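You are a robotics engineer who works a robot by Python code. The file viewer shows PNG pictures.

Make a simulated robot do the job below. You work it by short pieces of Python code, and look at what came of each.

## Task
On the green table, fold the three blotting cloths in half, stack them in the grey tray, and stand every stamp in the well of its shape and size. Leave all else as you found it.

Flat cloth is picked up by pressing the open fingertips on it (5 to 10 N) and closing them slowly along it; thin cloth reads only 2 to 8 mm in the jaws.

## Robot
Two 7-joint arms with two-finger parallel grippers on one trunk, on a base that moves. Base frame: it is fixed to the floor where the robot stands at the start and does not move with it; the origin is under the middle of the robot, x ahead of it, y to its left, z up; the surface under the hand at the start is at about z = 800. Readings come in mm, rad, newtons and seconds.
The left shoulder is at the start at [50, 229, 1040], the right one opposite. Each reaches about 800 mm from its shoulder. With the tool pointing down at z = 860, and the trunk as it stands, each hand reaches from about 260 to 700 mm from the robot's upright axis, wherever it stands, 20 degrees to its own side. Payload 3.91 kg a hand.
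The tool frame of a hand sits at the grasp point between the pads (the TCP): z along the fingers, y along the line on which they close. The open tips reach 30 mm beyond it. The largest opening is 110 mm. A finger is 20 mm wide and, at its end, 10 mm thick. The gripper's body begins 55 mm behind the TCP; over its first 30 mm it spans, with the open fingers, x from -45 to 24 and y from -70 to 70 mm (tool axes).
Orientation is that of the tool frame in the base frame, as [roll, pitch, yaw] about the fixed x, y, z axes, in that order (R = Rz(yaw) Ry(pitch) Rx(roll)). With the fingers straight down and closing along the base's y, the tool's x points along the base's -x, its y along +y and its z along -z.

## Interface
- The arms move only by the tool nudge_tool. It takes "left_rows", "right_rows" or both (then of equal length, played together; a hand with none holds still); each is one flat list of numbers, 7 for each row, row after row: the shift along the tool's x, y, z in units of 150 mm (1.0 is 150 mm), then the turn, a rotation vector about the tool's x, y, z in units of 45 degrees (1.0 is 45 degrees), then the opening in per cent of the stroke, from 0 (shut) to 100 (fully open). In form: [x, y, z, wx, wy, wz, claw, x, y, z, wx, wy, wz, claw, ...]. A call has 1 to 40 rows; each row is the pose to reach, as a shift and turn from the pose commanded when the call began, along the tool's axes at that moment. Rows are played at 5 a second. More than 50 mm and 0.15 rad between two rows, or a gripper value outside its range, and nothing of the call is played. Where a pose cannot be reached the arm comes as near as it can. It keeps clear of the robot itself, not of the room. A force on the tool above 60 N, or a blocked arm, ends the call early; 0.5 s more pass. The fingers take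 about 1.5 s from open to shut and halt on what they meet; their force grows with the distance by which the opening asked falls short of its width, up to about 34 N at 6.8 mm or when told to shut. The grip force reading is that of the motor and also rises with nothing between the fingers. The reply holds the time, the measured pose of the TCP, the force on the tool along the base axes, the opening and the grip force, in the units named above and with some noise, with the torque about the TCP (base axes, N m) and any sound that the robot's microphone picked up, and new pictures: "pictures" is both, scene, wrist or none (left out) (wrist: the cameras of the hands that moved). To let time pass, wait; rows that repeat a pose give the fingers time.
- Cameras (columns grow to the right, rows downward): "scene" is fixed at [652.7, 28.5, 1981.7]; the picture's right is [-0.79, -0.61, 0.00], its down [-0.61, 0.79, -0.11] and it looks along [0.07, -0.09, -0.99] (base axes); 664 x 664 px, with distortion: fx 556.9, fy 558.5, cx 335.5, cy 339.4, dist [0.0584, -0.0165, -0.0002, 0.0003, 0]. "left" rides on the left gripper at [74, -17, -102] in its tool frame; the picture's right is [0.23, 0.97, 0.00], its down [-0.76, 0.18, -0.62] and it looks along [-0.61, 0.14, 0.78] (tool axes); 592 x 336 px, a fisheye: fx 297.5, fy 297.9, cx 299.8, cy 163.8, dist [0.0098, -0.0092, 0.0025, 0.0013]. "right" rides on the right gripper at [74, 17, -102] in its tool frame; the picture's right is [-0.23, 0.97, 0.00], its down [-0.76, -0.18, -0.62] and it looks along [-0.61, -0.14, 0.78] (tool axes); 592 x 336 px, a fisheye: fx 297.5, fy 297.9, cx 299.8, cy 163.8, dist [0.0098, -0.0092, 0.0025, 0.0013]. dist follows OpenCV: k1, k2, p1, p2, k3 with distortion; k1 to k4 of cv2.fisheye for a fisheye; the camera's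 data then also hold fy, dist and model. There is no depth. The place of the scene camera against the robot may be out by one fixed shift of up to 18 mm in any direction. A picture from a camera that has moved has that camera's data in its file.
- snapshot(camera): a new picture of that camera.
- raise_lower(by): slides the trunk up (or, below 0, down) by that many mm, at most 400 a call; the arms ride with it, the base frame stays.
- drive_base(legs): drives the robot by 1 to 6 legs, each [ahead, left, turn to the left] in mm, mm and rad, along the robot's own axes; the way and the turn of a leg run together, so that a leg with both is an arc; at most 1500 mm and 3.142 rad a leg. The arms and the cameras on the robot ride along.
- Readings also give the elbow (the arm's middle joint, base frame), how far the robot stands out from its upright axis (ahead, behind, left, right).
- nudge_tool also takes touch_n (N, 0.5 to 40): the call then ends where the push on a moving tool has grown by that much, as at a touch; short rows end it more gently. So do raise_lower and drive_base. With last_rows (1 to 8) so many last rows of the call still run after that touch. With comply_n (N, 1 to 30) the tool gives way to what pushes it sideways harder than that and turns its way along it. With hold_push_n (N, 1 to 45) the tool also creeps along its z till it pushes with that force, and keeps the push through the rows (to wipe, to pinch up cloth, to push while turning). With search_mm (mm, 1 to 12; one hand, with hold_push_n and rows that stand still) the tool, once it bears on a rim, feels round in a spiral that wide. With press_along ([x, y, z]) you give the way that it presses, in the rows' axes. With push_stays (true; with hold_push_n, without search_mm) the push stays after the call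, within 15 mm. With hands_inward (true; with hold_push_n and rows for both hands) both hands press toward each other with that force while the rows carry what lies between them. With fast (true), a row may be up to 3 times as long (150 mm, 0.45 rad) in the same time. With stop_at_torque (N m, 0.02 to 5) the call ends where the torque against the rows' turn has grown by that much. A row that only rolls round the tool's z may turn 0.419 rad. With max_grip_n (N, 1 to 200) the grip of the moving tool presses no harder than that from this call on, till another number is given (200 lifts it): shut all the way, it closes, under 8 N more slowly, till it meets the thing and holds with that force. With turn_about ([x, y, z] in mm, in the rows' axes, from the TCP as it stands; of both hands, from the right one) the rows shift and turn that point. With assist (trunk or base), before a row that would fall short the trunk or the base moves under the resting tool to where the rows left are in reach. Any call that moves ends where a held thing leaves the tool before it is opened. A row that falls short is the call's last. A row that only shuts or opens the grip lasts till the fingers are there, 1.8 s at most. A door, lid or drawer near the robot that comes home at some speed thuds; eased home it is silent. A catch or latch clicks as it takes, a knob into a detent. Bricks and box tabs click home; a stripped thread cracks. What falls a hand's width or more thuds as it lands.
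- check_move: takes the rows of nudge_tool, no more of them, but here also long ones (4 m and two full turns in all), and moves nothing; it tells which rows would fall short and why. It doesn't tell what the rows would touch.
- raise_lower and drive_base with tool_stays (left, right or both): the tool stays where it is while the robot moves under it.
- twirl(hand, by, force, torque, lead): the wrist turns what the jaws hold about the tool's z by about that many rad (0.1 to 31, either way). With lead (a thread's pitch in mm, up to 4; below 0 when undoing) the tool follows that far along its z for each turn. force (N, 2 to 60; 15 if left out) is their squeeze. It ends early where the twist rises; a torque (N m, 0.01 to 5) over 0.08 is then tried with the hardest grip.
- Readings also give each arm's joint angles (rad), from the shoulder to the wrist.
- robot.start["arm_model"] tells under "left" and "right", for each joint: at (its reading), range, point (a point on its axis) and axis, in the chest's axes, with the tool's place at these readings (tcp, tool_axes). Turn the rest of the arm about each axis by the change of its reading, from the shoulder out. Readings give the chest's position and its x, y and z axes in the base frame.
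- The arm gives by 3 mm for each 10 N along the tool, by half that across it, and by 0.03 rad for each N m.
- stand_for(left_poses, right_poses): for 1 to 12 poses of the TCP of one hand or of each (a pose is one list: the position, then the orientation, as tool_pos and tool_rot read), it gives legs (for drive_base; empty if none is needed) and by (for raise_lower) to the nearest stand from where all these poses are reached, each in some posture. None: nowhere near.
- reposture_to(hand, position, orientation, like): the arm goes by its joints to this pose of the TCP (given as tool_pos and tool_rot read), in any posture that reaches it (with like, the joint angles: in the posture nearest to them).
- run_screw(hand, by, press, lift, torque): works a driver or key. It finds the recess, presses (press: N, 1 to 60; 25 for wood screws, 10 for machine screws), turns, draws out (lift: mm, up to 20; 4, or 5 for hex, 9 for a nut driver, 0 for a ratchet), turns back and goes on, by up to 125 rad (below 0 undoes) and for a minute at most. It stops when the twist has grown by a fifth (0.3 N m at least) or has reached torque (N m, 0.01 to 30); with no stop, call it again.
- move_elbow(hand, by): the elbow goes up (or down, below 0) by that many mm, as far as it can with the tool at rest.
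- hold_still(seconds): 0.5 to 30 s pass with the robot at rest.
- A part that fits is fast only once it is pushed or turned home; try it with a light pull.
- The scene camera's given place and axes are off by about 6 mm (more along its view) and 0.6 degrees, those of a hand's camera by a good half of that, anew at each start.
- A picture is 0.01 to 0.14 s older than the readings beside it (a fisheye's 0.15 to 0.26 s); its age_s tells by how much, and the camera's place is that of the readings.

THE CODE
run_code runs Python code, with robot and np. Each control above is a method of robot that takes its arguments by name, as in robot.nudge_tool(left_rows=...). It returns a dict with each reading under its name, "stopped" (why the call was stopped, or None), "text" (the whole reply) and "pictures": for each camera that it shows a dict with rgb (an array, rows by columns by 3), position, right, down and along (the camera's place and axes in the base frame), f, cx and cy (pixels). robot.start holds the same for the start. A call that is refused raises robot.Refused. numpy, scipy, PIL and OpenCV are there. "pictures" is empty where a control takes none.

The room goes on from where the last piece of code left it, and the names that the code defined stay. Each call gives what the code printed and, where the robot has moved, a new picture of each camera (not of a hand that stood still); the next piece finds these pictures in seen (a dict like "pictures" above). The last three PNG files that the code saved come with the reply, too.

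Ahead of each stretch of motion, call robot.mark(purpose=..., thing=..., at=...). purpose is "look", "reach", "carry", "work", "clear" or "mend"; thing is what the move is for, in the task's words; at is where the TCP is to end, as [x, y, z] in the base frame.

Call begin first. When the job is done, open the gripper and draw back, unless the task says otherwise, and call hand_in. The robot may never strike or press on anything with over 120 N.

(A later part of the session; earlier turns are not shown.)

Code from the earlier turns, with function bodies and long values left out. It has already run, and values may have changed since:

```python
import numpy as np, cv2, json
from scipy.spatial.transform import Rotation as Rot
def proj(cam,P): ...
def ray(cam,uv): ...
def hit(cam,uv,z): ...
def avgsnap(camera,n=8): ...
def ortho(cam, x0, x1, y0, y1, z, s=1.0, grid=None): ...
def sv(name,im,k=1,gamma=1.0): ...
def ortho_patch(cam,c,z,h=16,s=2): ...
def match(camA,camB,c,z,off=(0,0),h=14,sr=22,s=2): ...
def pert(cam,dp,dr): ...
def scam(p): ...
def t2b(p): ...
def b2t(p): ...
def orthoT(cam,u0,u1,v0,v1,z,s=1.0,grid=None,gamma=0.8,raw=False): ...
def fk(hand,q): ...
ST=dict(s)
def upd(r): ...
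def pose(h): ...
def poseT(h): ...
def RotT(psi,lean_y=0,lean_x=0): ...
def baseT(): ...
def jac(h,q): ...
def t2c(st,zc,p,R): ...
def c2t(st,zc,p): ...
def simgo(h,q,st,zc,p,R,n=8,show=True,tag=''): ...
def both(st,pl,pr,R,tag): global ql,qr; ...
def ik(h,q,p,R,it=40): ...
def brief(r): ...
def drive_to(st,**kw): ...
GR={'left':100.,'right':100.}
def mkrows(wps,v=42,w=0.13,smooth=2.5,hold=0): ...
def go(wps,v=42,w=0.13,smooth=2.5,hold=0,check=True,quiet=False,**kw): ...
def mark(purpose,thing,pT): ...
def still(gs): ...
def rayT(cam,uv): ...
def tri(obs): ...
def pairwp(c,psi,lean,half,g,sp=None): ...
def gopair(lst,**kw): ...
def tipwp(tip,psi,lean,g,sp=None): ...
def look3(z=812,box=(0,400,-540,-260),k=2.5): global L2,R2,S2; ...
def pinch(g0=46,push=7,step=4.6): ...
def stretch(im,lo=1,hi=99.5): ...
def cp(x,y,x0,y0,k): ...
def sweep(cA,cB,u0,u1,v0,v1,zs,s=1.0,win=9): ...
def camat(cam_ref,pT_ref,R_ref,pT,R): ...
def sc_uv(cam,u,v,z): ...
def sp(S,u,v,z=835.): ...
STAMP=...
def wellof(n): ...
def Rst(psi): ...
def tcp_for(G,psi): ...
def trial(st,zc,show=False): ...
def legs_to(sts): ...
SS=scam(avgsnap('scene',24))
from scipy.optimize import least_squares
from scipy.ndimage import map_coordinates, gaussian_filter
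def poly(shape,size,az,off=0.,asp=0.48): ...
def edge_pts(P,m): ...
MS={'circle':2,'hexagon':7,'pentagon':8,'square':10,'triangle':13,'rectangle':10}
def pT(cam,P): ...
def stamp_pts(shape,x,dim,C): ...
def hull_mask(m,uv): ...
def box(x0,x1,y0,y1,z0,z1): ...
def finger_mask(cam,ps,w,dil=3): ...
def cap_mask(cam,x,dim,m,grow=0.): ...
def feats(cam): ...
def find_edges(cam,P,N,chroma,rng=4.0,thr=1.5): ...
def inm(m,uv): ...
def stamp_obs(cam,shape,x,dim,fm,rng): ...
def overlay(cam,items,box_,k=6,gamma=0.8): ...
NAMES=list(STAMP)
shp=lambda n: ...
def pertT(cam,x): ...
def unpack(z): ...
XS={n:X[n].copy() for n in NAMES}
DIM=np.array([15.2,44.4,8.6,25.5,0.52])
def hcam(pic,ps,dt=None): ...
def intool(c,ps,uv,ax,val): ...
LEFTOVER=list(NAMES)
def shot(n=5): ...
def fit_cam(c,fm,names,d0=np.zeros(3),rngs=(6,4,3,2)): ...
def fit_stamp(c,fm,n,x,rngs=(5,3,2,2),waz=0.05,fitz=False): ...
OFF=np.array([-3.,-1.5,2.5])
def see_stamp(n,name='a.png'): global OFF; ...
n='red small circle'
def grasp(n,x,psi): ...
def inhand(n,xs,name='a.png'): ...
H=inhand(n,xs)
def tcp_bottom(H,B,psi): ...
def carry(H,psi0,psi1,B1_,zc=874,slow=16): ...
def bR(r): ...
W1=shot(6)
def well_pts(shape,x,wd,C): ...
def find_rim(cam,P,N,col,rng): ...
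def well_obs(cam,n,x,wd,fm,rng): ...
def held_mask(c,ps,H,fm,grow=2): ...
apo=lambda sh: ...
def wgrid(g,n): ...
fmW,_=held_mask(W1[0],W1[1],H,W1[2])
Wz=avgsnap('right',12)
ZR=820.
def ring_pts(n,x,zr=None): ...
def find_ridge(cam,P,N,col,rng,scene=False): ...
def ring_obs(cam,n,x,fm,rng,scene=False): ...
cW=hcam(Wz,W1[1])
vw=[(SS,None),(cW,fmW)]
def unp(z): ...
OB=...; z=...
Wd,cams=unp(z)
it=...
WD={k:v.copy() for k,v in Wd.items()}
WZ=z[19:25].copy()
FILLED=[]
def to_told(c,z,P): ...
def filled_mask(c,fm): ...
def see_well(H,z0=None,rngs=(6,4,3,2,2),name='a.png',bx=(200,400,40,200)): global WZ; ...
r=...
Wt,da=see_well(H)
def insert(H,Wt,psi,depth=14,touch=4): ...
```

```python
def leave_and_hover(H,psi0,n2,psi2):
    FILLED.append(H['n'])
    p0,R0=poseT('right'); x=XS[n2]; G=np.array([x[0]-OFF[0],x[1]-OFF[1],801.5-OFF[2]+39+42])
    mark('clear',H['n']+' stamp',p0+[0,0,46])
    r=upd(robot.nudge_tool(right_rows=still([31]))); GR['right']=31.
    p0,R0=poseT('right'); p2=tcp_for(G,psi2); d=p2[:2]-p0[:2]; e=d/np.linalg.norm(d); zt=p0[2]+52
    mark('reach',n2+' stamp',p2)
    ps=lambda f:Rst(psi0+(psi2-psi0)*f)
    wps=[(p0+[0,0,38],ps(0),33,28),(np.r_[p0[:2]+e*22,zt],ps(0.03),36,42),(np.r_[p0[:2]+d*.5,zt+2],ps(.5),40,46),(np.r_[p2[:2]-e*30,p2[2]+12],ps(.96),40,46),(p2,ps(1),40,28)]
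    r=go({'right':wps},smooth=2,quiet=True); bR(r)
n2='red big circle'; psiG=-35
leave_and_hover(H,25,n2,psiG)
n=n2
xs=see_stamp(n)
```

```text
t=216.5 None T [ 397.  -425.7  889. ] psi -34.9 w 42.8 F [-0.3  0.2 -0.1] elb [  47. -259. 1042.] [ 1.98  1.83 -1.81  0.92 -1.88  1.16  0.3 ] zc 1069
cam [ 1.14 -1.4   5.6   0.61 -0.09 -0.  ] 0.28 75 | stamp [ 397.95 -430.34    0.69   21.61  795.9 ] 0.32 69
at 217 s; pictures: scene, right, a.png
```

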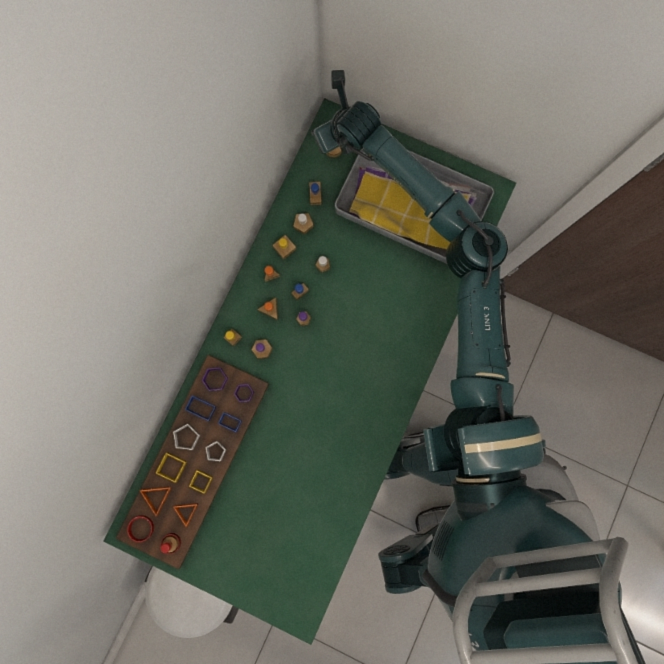

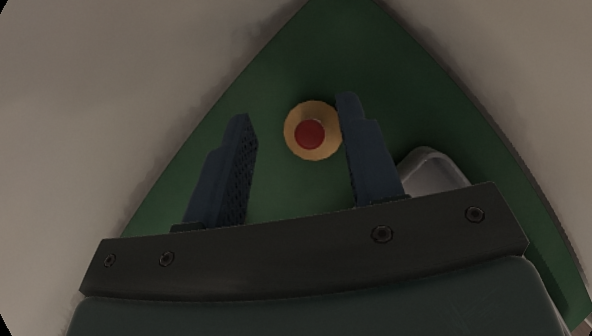

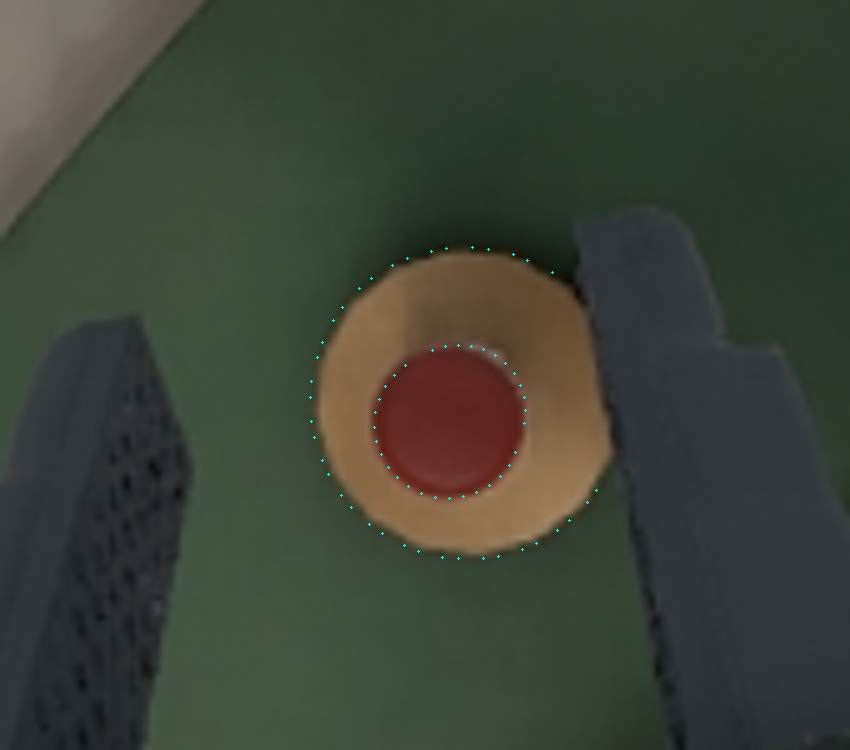

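```python
c,ps,fm=shot(); xs[4]=800.5
xs,m2,it,k2=fit_stamp(c,fm,n,xs); print(np.round(xs,2),m2); OFF=np.array([XS[n][0]-xs[0],XS[n][1]-xs[1],1.0])
r=grasp(n,xs,psiG); bR(r)
H=inhand(n,xs,'b.png')
def well_guess(n,z=None):
    z=WZ if z is None else z
    return np.r_[WD[n][:2],ZR]+WOFF
WOFF=np.array([8.4,-2.7,2.4])
def to_well(H,psi0,psi1):
    Wg=well_guess(H['n'])
    mark('carry',H['n']+' stamp',tcp_bottom(H,Wg+[0,0,-9],psi1))
    r=carry(H,psi0,psi1,Wg+[0,0,7],zc=880); bR(r); LEFTOVER.remove(H['n'])
assert 12<ST['right_width']<20
psiP=35
to_well(H,psiG,psiP)
Wt,da=see_well(H)
```

```text
[ 397.98 -430.95    2.19   21.61  800.5 ] 0.2657210370265186
t=218.9 None T [ 392.6 -426.5  853. ] psi -35.4 w 16.3 F [-0.2  0.3  0.2] elb [  42. -260. 1039.] [ 1.96  1.84 -1.94  0.92 -1.81  1.05  0.34] zc 1069
cam [1.25 0.37 1.   0.   0.   0.  ] 0.0 6
held [ 398.59 -430.88    2.1    21.61  800.5 ] 0.21 19 bottom in tool [-18.08   0.19  49.85] w 16.3
t=224.5 None T [406.1 464.5 882.4] psi 35.1 w 16.3 F [-0.  -0.1 -0.2] elb [ 215.  139. 1077.] [ 1.61  0.26 -1.73  0.93 -1.76  1.09  0.71] zc 1069
cam [-8.57  3.4  -2.95  0.44  0.12 -0.06] res 0.06 n 43 | well [415.57 467.02 822.89] well-bottom [ 3.43 -1.44 -6.98] turn 0.0
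at 225 s; pictures: scene, right, b.png, a.png
```

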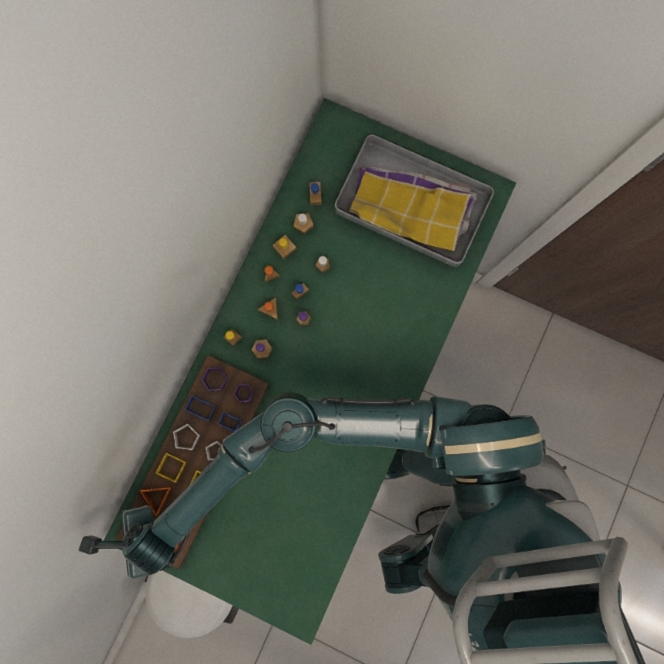

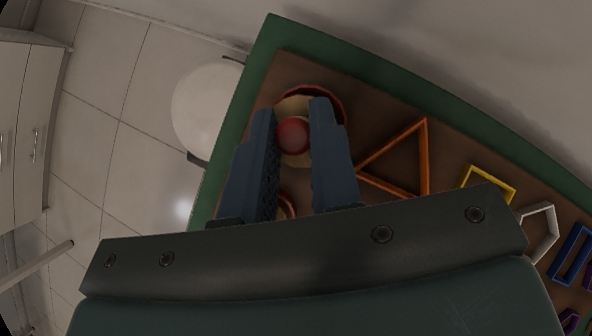

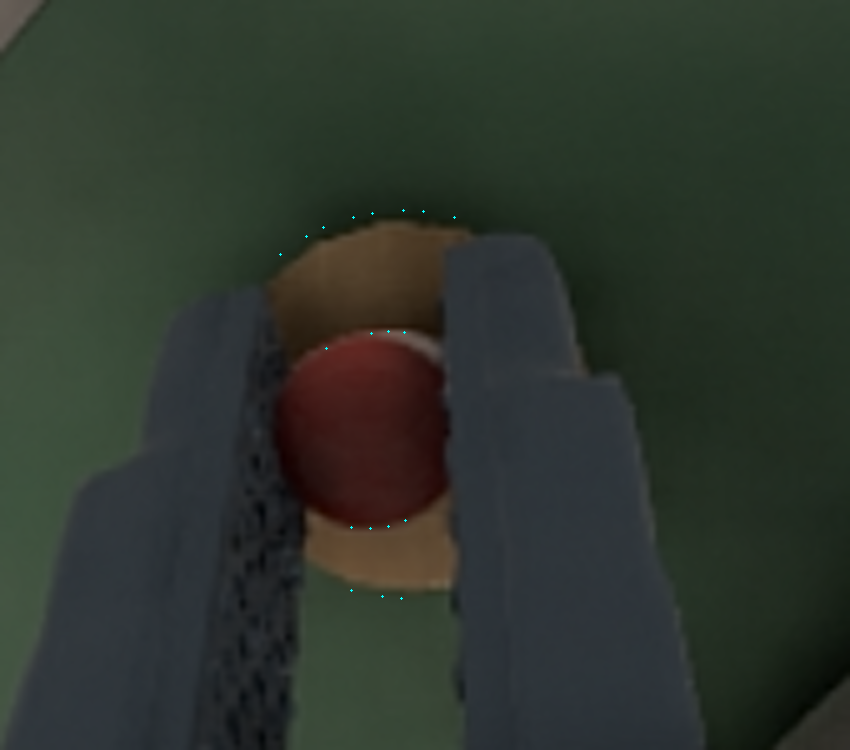

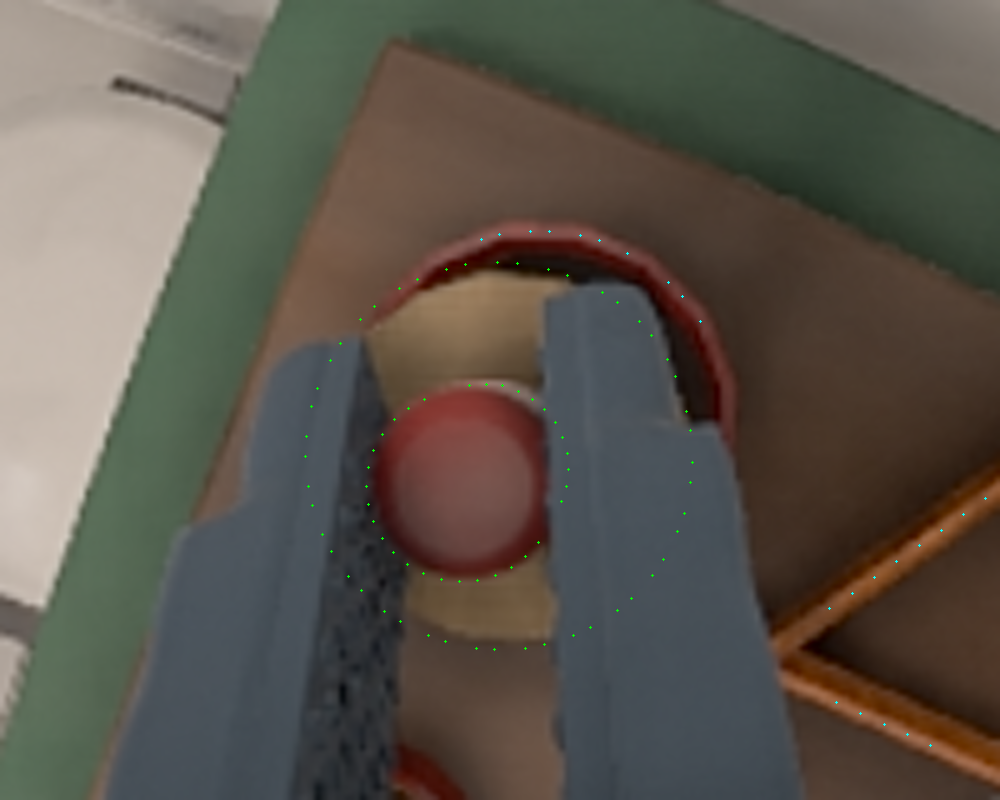

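```python
CMD=None
_poseT=poseT
def goR(wps,smooth=2,check=True,extra=(),**kw):
    """right hand; rows are reckoned from an estimate of the commanded pose"""
    global CMD,poseT
    pm,Rm=_poseT('right')
    if CMD is None: p0,R0=pm,Rm
    else:
        p0=CMD[0]+0.5*(pm-CMD[0]); R0=CMD[1]*Rot.from_rotvec(0.3*(CMD[1].inv()*Rm).as_rotvec())
    poseT=lambda h:(p0,R0)
    try: rows=mkrows({'right':wps},smooth=smooth)['right_rows']
    finally: poseT=_poseT
    if check:
        c=robot.check_move(right_rows=rows)
        if 'every row is in reach' not in c['text']: print('CHECK:',c['text']); raise RuntimeError('not in reach')
    last=rows[-7:-1]
    for g in extra: rows=rows+last+[float(g)]
    r=upd(robot.nudge_tool(right_rows=rows,**kw)); GR['right']=rows[-1]
    CMD=(np.array(wps[-1][0],float),wps[-1][1])
    if r['stopped']: CMD=(_poseT('right')[0],wps[-1][1])
    return r
def insert(H,Wt,psi,depth=13.5,touch=4):
    p1=tcp_bottom(H,Wt+[0,0,3],psi); p2=tcp_bottom(H,Wt+[0,0,-depth],psi)
    r=goR([(p1,Rst(psi),0,4.5),(p2,Rst(psi),0,4.2)],smooth=0.8,check=False,touch_n=touch); r['text']=''; r['stopped']=r['stopped'] and r['stopped'][:20]; bR(r)
    p,R=poseT('right'); B=p+R.apply(H['b']); print('bottom - rim',np.round(B-Wt,2)); return (B-Wt)
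d=insert(H,Wt,psiP)
_=see_well(H)
```

```text
t=226.3 stopped in row 6 (ri T [408.5 463.4 866.9] psi 35.1 w 16.3 F [-0.5  0.7  0.6] elb [ 216.  138. 1069.] [ 1.58  0.27 -1.74  0.93 -1.78  1.06  0.72] zc 1069
 !! 
bottom - rim [-0.59  0.61 -8.45]
cam [-7.87  2.89 -2.76  0.39  0.1   0.1 ] res 0.07 n 25 | well [414.84 467.7  822.69] well-bottom [-0.15  0.08  8.26] turn 0.0
at 226 s; pictures: scene, right, a.png
```

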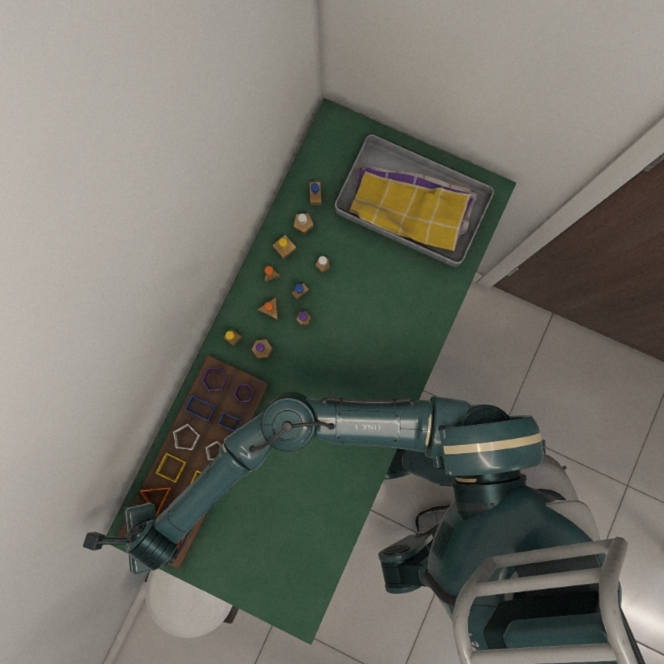

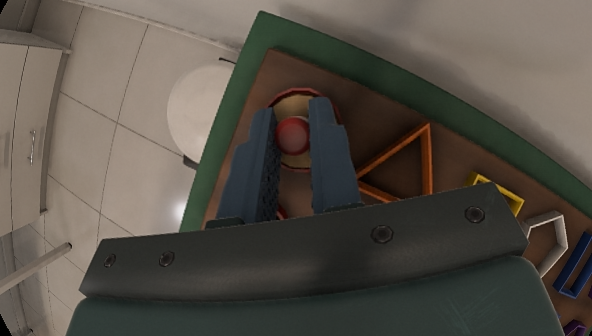

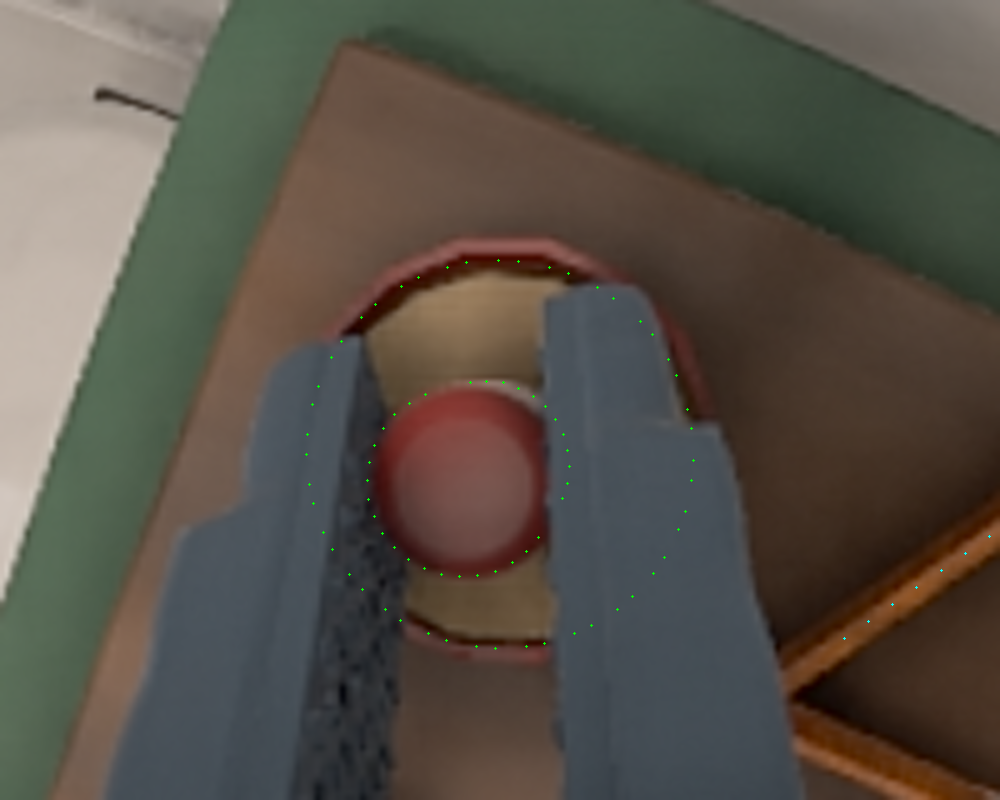

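```python
def leave_and_hover(H,psi0,n2,psi2):
    FILLED.append(H['n'])
    p0,R0=poseT('right'); x=XS[n2]; G=np.array([x[0]+3,x[1]+0.5,799.5+39+42])
    mark('clear',H['n']+' stamp',p0+[0,0,46])
    r=upd(robot.nudge_tool(right_rows=still([31]))); GR['right']=31.
    p0,R0=poseT('right'); p2=tcp_for(G,psi2); d=p2[:2]-p0[:2]; e=d/np.linalg.norm(d); zt=p0[2]+52
    mark('reach',n2+' stamp',p2)
    ps=lambda f:Rst(psi0+(psi2-psi0)*f)
    wps=[(p0+[0,0,38],ps(0),33,28),(np.r_[p0[:2]+e*22,zt],ps(0.03),36,42),(np.r_[p0[:2]+d*.5,zt],ps(.5),40,46),(np.r_[p2[:2]-e*25,p2[2]+12],ps(.96),40,46),(p2,ps(1),40,28)]
    r=goR(wps); bR(r)
def grasp(n,x,psi):
    G=np.array([x[0],x[1],x[4]+39]); p=tcp_for(G,psi)
    mark('reach',n+' stamp',p)
    return goR([(p+[0,0,16],Rst(psi),36,20),(p,Rst(psi),28,12)],smooth=1.6,check=False,extra=(18,0))
def carry(H,psi0,psi1,B1_,zc=876,slow=16):
    B0=np.r_[H['x'][:2],H['x'][4]]; B1_=np.array(B1_,float); d=B1_[:2]-B0[:2]; L=np.linalg.norm(d); e=d/L
    pts=[(np.r_[B0[:2],B0[2]+54],0,30),(np.r_[B0[:2]+e*22,zc],0.03,42),(np.r_[B0[:2]+d*0.5,zc+3],0.5,45),(np.r_[B1_[:2]-e*20,zc-2],0.97,45),(np.r_[B1_[:2],854],1,30),(B1_,1,slow)]
    wps=[(tcp_bottom(H,B,psi0+(psi1-psi0)*f),Rst(psi0+(psi1-psi0)*f),0,sp_) for B,f,sp_ in pts]
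    return goR(wps)
def to_well(H,psi0):
    n=H['n']; sy=STAMP[n][3]; x=H['R'].as_matrix()[:,0]; pa=np.degrees(np.arctan2(x[1],x[0]))
    want=PSI[n][1]-PSI[n][0]; da=(WD[n][2]-H['az']-want+sy/2)%sy-sy/2+want; psi1=pa+da
    Wg=well_guess(n); mark('carry',n+' stamp',tcp_bottom(H,Wg+[0,0,-9],psi1))
    r=carry(H,psi0,psi1,Wg+[0,0,9]); bR(r); LEFTOVER.remove(n); return psi1
PSI={'orange big triangle':(33,4),'orange small triangle':(-10,35),'yellow big square':(-5,19),'yellow small square':(0,16),'white big pentagon':(-12,12),'white small pentagon':(-15,24),
'blue big rectangle':(-30,32),'blue small rectangle':(35,-31),'purple big hexagon':(10,10),'purple small hexagon':(8,8)}
WOFF=np.array([8.0,-3.0,2.6])
n2='orange big triangle'
leave_and_hover(H,psiP,n2,PSI[n2][0]); n=n2
OFF=np.array([-3.,-.5,2.])
xs=see_stamp(n)
```

```text
t=230.5 None T [366.9 -48.1 891.8] psi 33.2 w 43.7 F [-0.2  0.   0.3] elb [  41. -262. 1052.] [ 1.79  1.83 -1.77  1.9  -1.66  1.11  0.08] zc 1069
cam [-3.94  2.72  1.07  0.32  0.12 -0.13] 0.46 240 | stamp [372.16 -48.24  28.81  28.73 800.43] 0.19 66
at 230 s; pictures: scene, right, a.png
```

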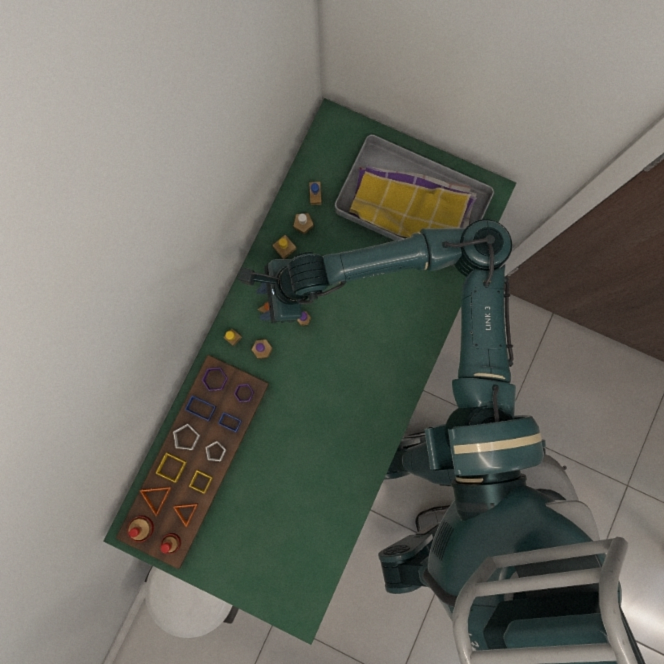

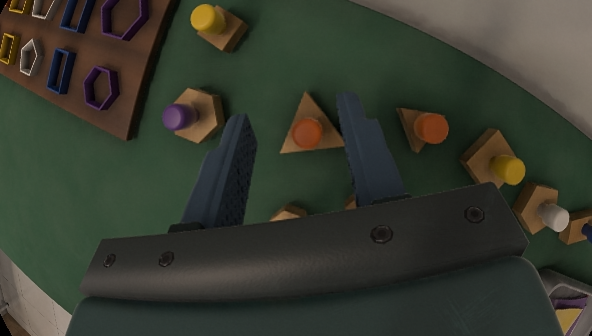

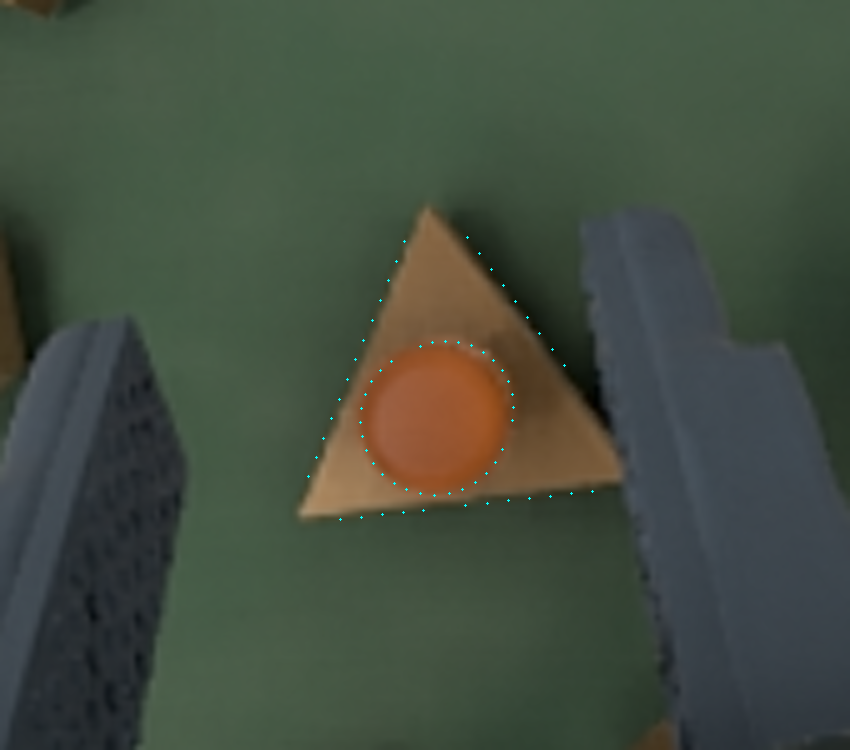

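```python
def pick_and_bring(n,xs):
    global H,psiP,Wt,da
    r=grasp(n,xs,PSI[n][0]); bR(r)
    assert 12<ST['right_width']<20 and not r['stopped']
    H=inhand(n,xs,'b.png')
    assert abs(H['b'][1])<1.5 and abs(H['az']-xs[2])<3
    psiP=to_well(H,PSI[n][0])
    Wt,da=see_well(H)
pick_and_bring(n,xs)
```

```text
t=232.4 None T [366.9 -52.2 852. ] psi 33.2 w 16.3 F [-0.2  0.1  0. ] elb [  41. -262. 1054.] [ 1.72  1.83 -1.85  1.88 -1.68  0.97  0.07] zc 1069
cam [-3.52 -0.9  -0.44  1.03  0.09  0.03] 0.32 174
held [374.55 -49.07  31.22  28.73 801.94] 0.51 18 bottom in tool [-16.29   1.58  48.04] w 16.3
Traceback (most recent call last):
  File "code104", line 9, in <module>
    pick_and_bring(n,xs)
    ~~~~~~~~~~~~~~^^^^^^
  File "code104", line 6, in pick_and_bring
    assert abs(H['b'][1])<1.5 and abs(H['az']-xs[2])<3
           ^^^^^^^^^^^^^^^^^^^^^^^^^^^^^^^^^^^^^^^^^^^
AssertionError
at 232 s; pictures: scene, right, b.png
```

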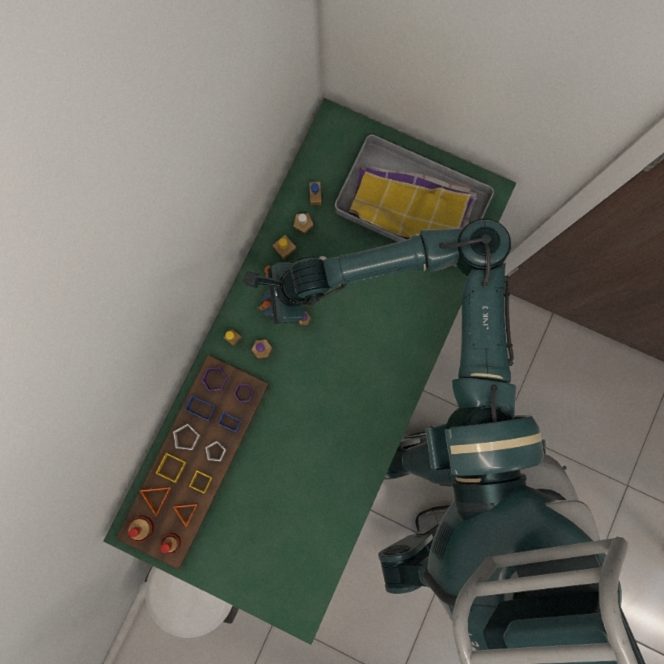

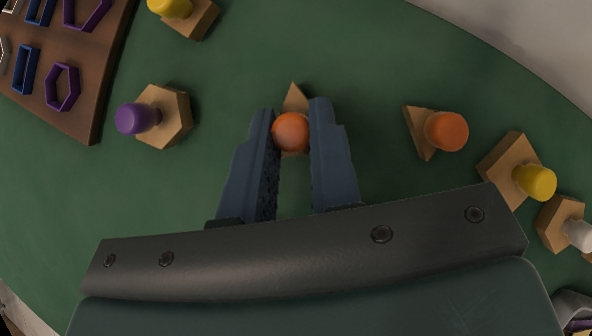

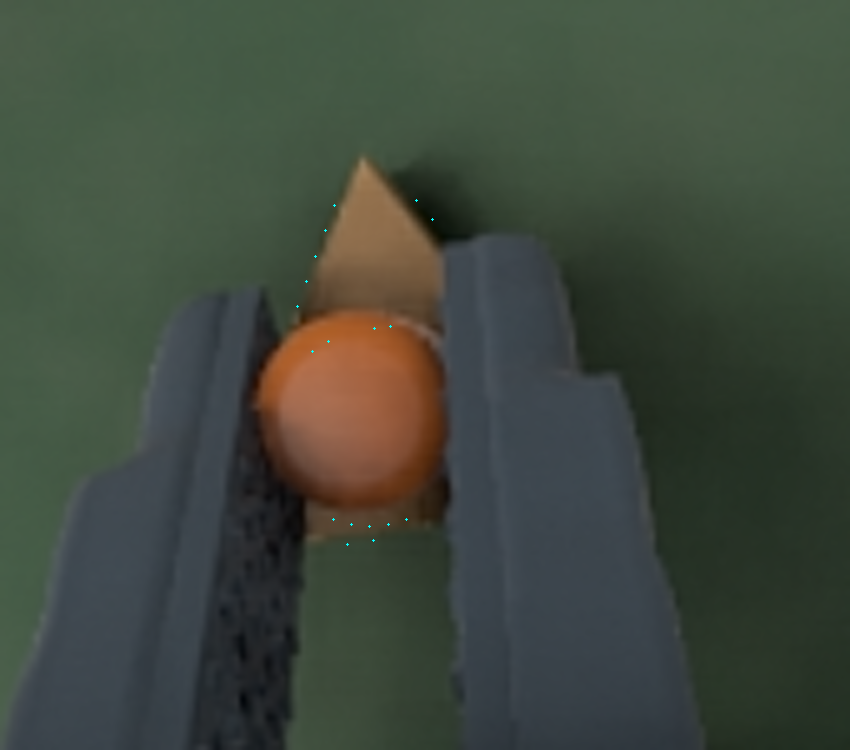

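```python
def front_mask(cam,ps,w,dil=2):
    p,R=ps; m=np.zeros(cam['rgb'].shape[:2],np.uint8)
    for sg in (1,-1):
        for b in (box(9,10.5,sg*(w/2),sg*(w/2+10.5),8,30.5),box(9,12,sg*(w/2),sg*(w/2+17),-55,9)): hull_mask(m,pT(cam,p+R.apply(b)))
    return cv2.dilate(m,np.ones((2*dil+1,2*dil+1),np.uint8))
def fit_held(c,ps,n,x0,w):
    fm=finger_mask(c,ps,w+2.5,1); fr=front_mask(c,ps,w+2,2); p,R=ps; ex=R.as_matrix()[:2,0]; ex=ex/np.linalg.norm(ex); ey=R.as_matrix()[:2,1]
    best=None
    for dx in (-4,-2,0,2,4):
        x=x0.copy(); x[:2]+=ex*dx
        for rng in (3,2.5,2):
            ob=stamp_obs(c,shp(n),x,DIM,None,rng); uv=pT(c,stamp_pts(shp(n),x,DIM,ob['C'])[0])
            vis=np.where(ob['kd']==0,~inm(fm,uv),~inm(fr,uv)); ob['ok']&=vis
            def res(z):
                P=stamp_pts(shp(n),np.r_[z[:3],x[3],z[3]],DIM,ob['C'])[0]
                return np.r_[(((pT(c,P)-ob['E'])*ob['n']).sum(1)+z[4]*(ob['kd']==0)+z[5]*(ob['kd']>0))[ob['ok']],(z[2]-x0[2])*0.6,(z[3]-x0[4])*0.5,(z[4]+0.5)*1.5,z[5]*2,((z[:2]-p[:2])@ey-0.2)*1.0]
            s=least_squares(res,np.r_[x[:3],x[4],-0.5,0],loss='soft_l1',f_scale=0.4); x[:3]=s.x[:3]; x[4]=s.x[3]
        good=(np.abs(s.fun[:-5])<0.6).sum()
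        if best is None or good>best[0]: best=(good,x.copy(),ob,s)
    good,x,ob,s=best
    return x,np.median(np.abs(s.fun)),[(pT(c,stamp_pts(shp(n),x,DIM,ob['C'])[0])[ob['ok']],(0,255,255))],(int(good),int(ob['ok'].sum()))
def inhand(n,xs,name='a.png'):
    c,ps,fm=shot(); oth=[m for m in LEFTOVER if m!=n]; x=xs.copy()
    if len(oth)>=2:
        z,m,k=fit_cam(c,fm,oth,OFF); print('cam',np.round(z,2),round(m,2),k)
        if k>80: x[4]=0.5*(x[4]+to_told(c,z,np.r_[XS[n][:2],801.5])[2])
    p,R=ps; y=R.as_matrix()[:,1]; x[:2]-=y[:2]*((x[:2]-p[:2])@y[:2])
    x,m2,it,k2=fit_held(c,ps,n,x,ST['right_width'])
    b=R.inv().apply(np.r_[x[:2],x[4]]-p); print('held',np.round(x,2),round(m2,2),k2,'bottom in tool',np.round(b,2),'w %.1f'%ST['right_width'])
    if name: sv(name,overlay(c,it,(220,390,50,200),5))
    return dict(n=n,b=b,R=R,az=x[2],x=x)
H=inhand(n,xs,'b.png')
```

```text
cam [-3.52 -0.92 -0.43  1.04  0.09  0.03] 0.33 174
held [375.72 -46.47  26.94  28.73 800.02] 0.39 (24, 35) bottom in tool [-15.06   0.04  50.86] w 16.3
at 232 s; pictures: b.png
```

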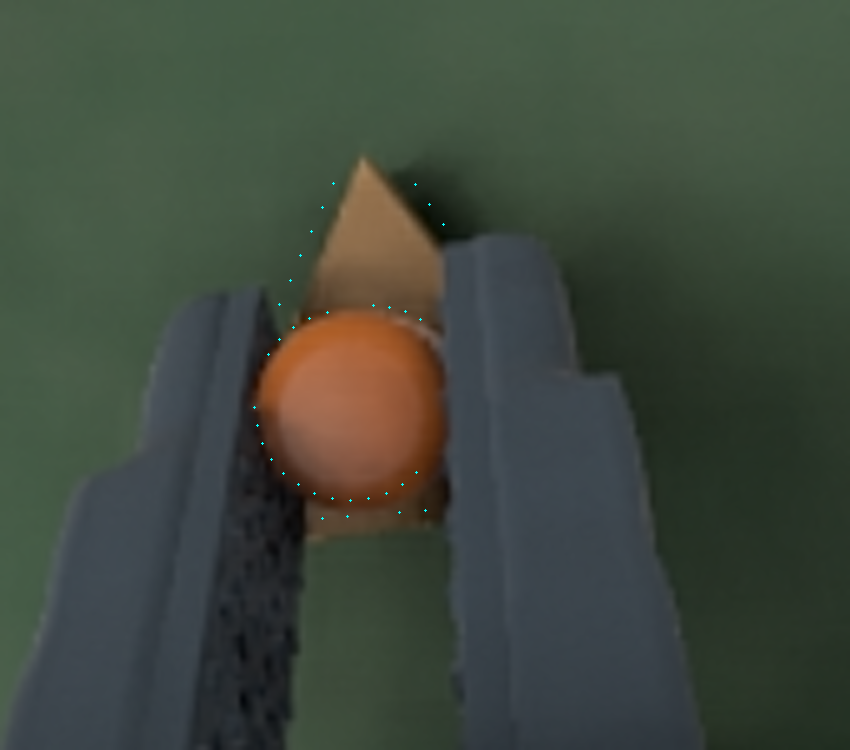

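```python
def rot_about(c,B,rv):
    C=b2t(c['position']); Rr=Rot.from_rotvec(rv); return pertT(c,np.r_[B+Rr.apply(C-B)-C,rv])
def fit_held(c,ps,n,x0,w,wz=0.7):
    fm=finger_mask(c,ps,w+2.5,1); fr=front_mask(c,ps,w+2,2); p,R=ps; ex=R.as_matrix()[:2,0]; ex=ex/np.linalg.norm(ex); ey3=R.as_matrix()[:,1]; ey=ey3[:2]
    best=None
    def cam_of(x,ph): return rot_about(c,np.r_[x[:2],x[4]],-ey3*np.radians(ph))
    for dx,ph in [(0,0),(-2.5,0),(2.5,0),(0,4),(0,-4),(2,-3),(-2,3),(2,3),(-2,-3)]:
        x=x0.copy(); x[:2]+=ex*dx
        for rng in (3,2.5,2):
            cc=cam_of(x,ph); ob=stamp_obs(cc,shp(n),x,DIM,None,rng); uv=pT(cc,stamp_pts(shp(n),x,DIM,ob['C'])[0])
            vis=np.where(ob['kd']==0,~inm(fm,uv),~inm(fr,uv)); ob['ok']&=vis
            def res(z):
                xx=np.r_[z[:3],x[3],z[3]]; P=stamp_pts(shp(n),xx,DIM,ob['C'])[0]
                return np.r_[(((pT(cam_of(xx,z[6]),P)-ob['E'])*ob['n']).sum(1)+z[4]*(ob['kd']==0)+z[5]*(ob['kd']>0))[ob['ok']],(z[2]-x0[2])*0.5,(z[3]-x0[4])*wz,(z[4]+0.5)*1.0,z[5]*1.5,((z[:2]-p[:2])@ey-0.3)*1.0,z[6]*0.15]
            s=least_squares(res,np.r_[x[:3],x[4],-0.5,0,ph],loss='soft_l1',f_scale=0.4,max_nfev=20); x[:3]=s.x[:3]; x[4]=s.x[3]; ph=s.x[6]
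        good=np.exp(-0.5*(s.fun/0.5)**2).sum()-6
        if best is None or good>best[0]: best=(good,x.copy(),ob,s,ph)
    good,x,ob,s,ph=best
    return x,ph,np.median(np.abs(s.fun)),[(pT(cam_of(x,ph),stamp_pts(shp(n),x,DIM,ob['C'])[0])[ob['ok']],(0,255,255))],(round(float(good),1),int(ob['ok'].sum()),np.round(s.x[4:6],2))
def inhand(n,xs,name='a.png'):
    c,ps,fm=shot(); oth=[m for m in LEFTOVER if m!=n]; x=xs.copy()
    if len(oth)>=2:
        z,m,k=fit_cam(c,fm,oth,OFF); print('cam',np.round(z,2),round(m,2),k)
        if k>80: x[4]=0.5*(x[4]+to_told(c,z,np.r_[XS[n][:2],801.5])[2])
    p,R=ps; y=R.as_matrix()[:,1]; x[:2]-=y[:2]*((x[:2]-p[:2])@y[:2])
    x,ph,m2,it,k2=fit_held(c,ps,n,x,ST['right_width'])
    b=R.inv().apply(np.r_[x[:2],x[4]]-p); print('held',np.round(x,2),'pitch %.1f'%ph,round(m2,2),k2,'bottom in tool',np.round(b,2),'w %.1f'%ST['right_width'])
    if name: sv(name,overlay(c,it,(220,390,50,200),5))
    Ru=Rot.from_rotvec(-y*np.radians(ph))*R; xa=Ru.as_matrix()[:,0]
    return dict(n=n,b=b,R=Ru,az=x[2],x=x,ph=ph,psi=np.degrees(np.arctan2(xa[1],xa[0])))
H=inhand(n,xs,'b.png')
```

```text
cam [-3.51 -0.9  -0.43  1.03  0.09  0.03] 0.33 174
held [373.79 -48.66  29.1   28.73 801.19] pitch -2.9 0.2 (24.9, 33, array([-0.45,  0.62])) bottom in tool [-16.99   0.82  48.5 ] w 16.3
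at 232 s; pictures: b.png
```

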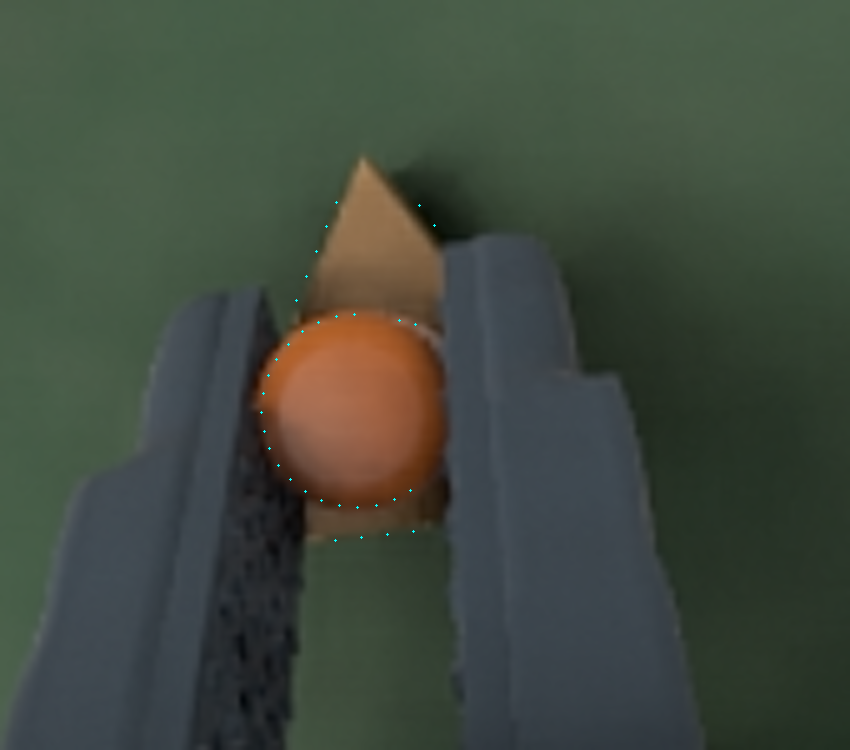

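```python
def Rh(H,psi): return Rot.from_euler('z',psi-H['psi'],degrees=True)*H['R']
def tcp_bottom(H,B,psi): return np.array(B,float)-Rh(H,psi).apply(H['b'])
def carry(H,psi0,psi1,B1_,zc=876,slow=16):
    B0=np.r_[H['x'][:2],H['x'][4]]; B1_=np.array(B1_,float); d=B1_[:2]-B0[:2]; L=np.linalg.norm(d); e=d/L
    pts=[(np.r_[B0[:2],B0[2]+54],0,30),(np.r_[B0[:2]+e*22,zc],0.03,42),(np.r_[B0[:2]+d*0.5,zc+3],0.5,45),(np.r_[B1_[:2]-e*20,zc-2],0.97,45),(np.r_[B1_[:2],854],1,30),(B1_,1,slow)]
    wps=[(tcp_bottom(H,B,psi0+(psi1-psi0)*f),Rh(H,psi0+(psi1-psi0)*f),0,sp_) for B,f,sp_ in pts]
    return goR(wps)
def to_well(H):
    n=H['n']; sy=STAMP[n][3]
    want=PSI[n][1]-PSI[n][0]; da=(WD[n][2]-H['az']-want+sy/2)%sy-sy/2+want; psi1=H['psi']+da
    Wg=well_guess(n); mark('carry',n+' stamp',tcp_bottom(H,Wg+[0,0,-9],psi1))
    r=carry(H,H['psi'],psi1,Wg+[0,0,9]); bR(r); LEFTOVER.remove(n); return psi1
def insert(H,Wt,psi,depth=13.5,touch=4):
    p1=tcp_bottom(H,Wt+[0,0,3],psi); p2=tcp_bottom(H,Wt+[0,0,-depth],psi)
    r=goR([(p1,Rh(H,psi),0,4.5),(p2,Rh(H,psi),0,4.2)],smooth=0.8,check=False,touch_n=touch); r['text']='time'; r['stopped']=r['stopped'] and r['stopped'][:20]; bR(r)
    p,R=poseT('right'); B=p+R.apply(H['b']); print('bottom - rim',np.round(B-Wt,2)); return (B-Wt)
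def psi_now():
    x=poseT('right')[1].as_matrix()[:,0]; return np.degrees(np.arctan2(x[1],x[0]))
psiP=to_well(H)
Wt,da=see_well(H)
```

```text
t=235.9 None T [404.8 402.7 882.2] psi 4.4 w 16.3 F [-0.3 -0.   0.3] elb [ 225.  107. 1080.] [ 1.62  0.37 -1.74  1.17 -2.    1.32  1.39] zc 1068
cam [-7.35  1.95 -0.87  0.3   0.06  0.21] res 0.10 n 161 | well [414.42 402.45 820.81] well-bottom [ -1.    -0.3  -11.11] turn -0.4
at 236 s; pictures: scene, right, a.png
```

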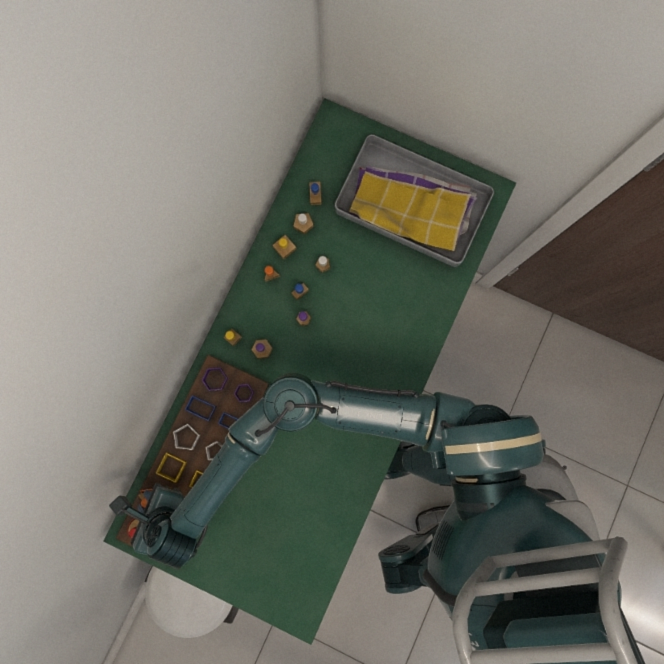

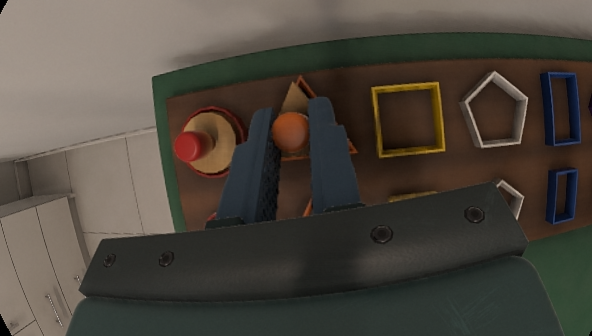

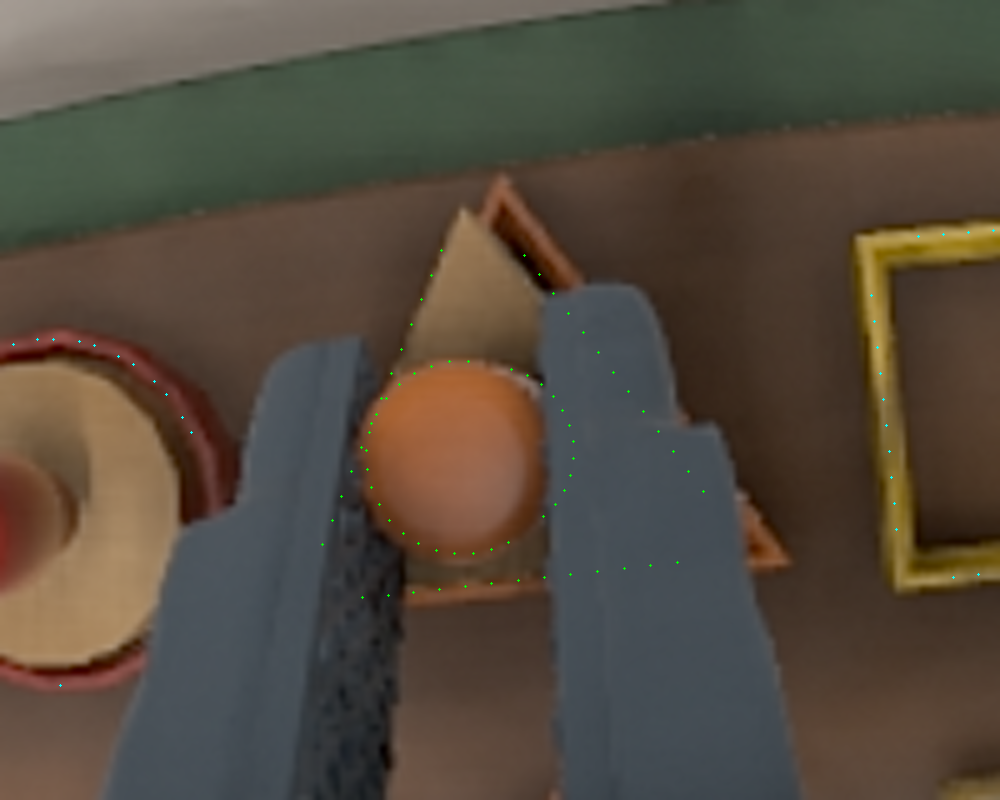

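```python
H['b'][1]=0.45
psiP=psi_now()+da
d=insert(H,Wt,psiP)
_=see_well(H)
```

```text
t=238.0 stopped in row 7 (ri T [404.4 401.8 863. ] psi 4.0 w 16.3 F [-0.5  0.   0.6] elb [ 225.  110. 1070.] [ 1.59  0.36 -1.75  1.16 -2.02  1.3   1.41] zc 1068
bottom - rim [ 0.37 -0.45 -8.13]
cam [-7.39  2.27 -4.12  0.33 -0.05  0.25] res 0.12 n 139 | well [414.28 402.15 824.05] well-bottom [-0.51  0.16 11.38] turn 0.1
at 238 s; pictures: scene, right, a.png
```

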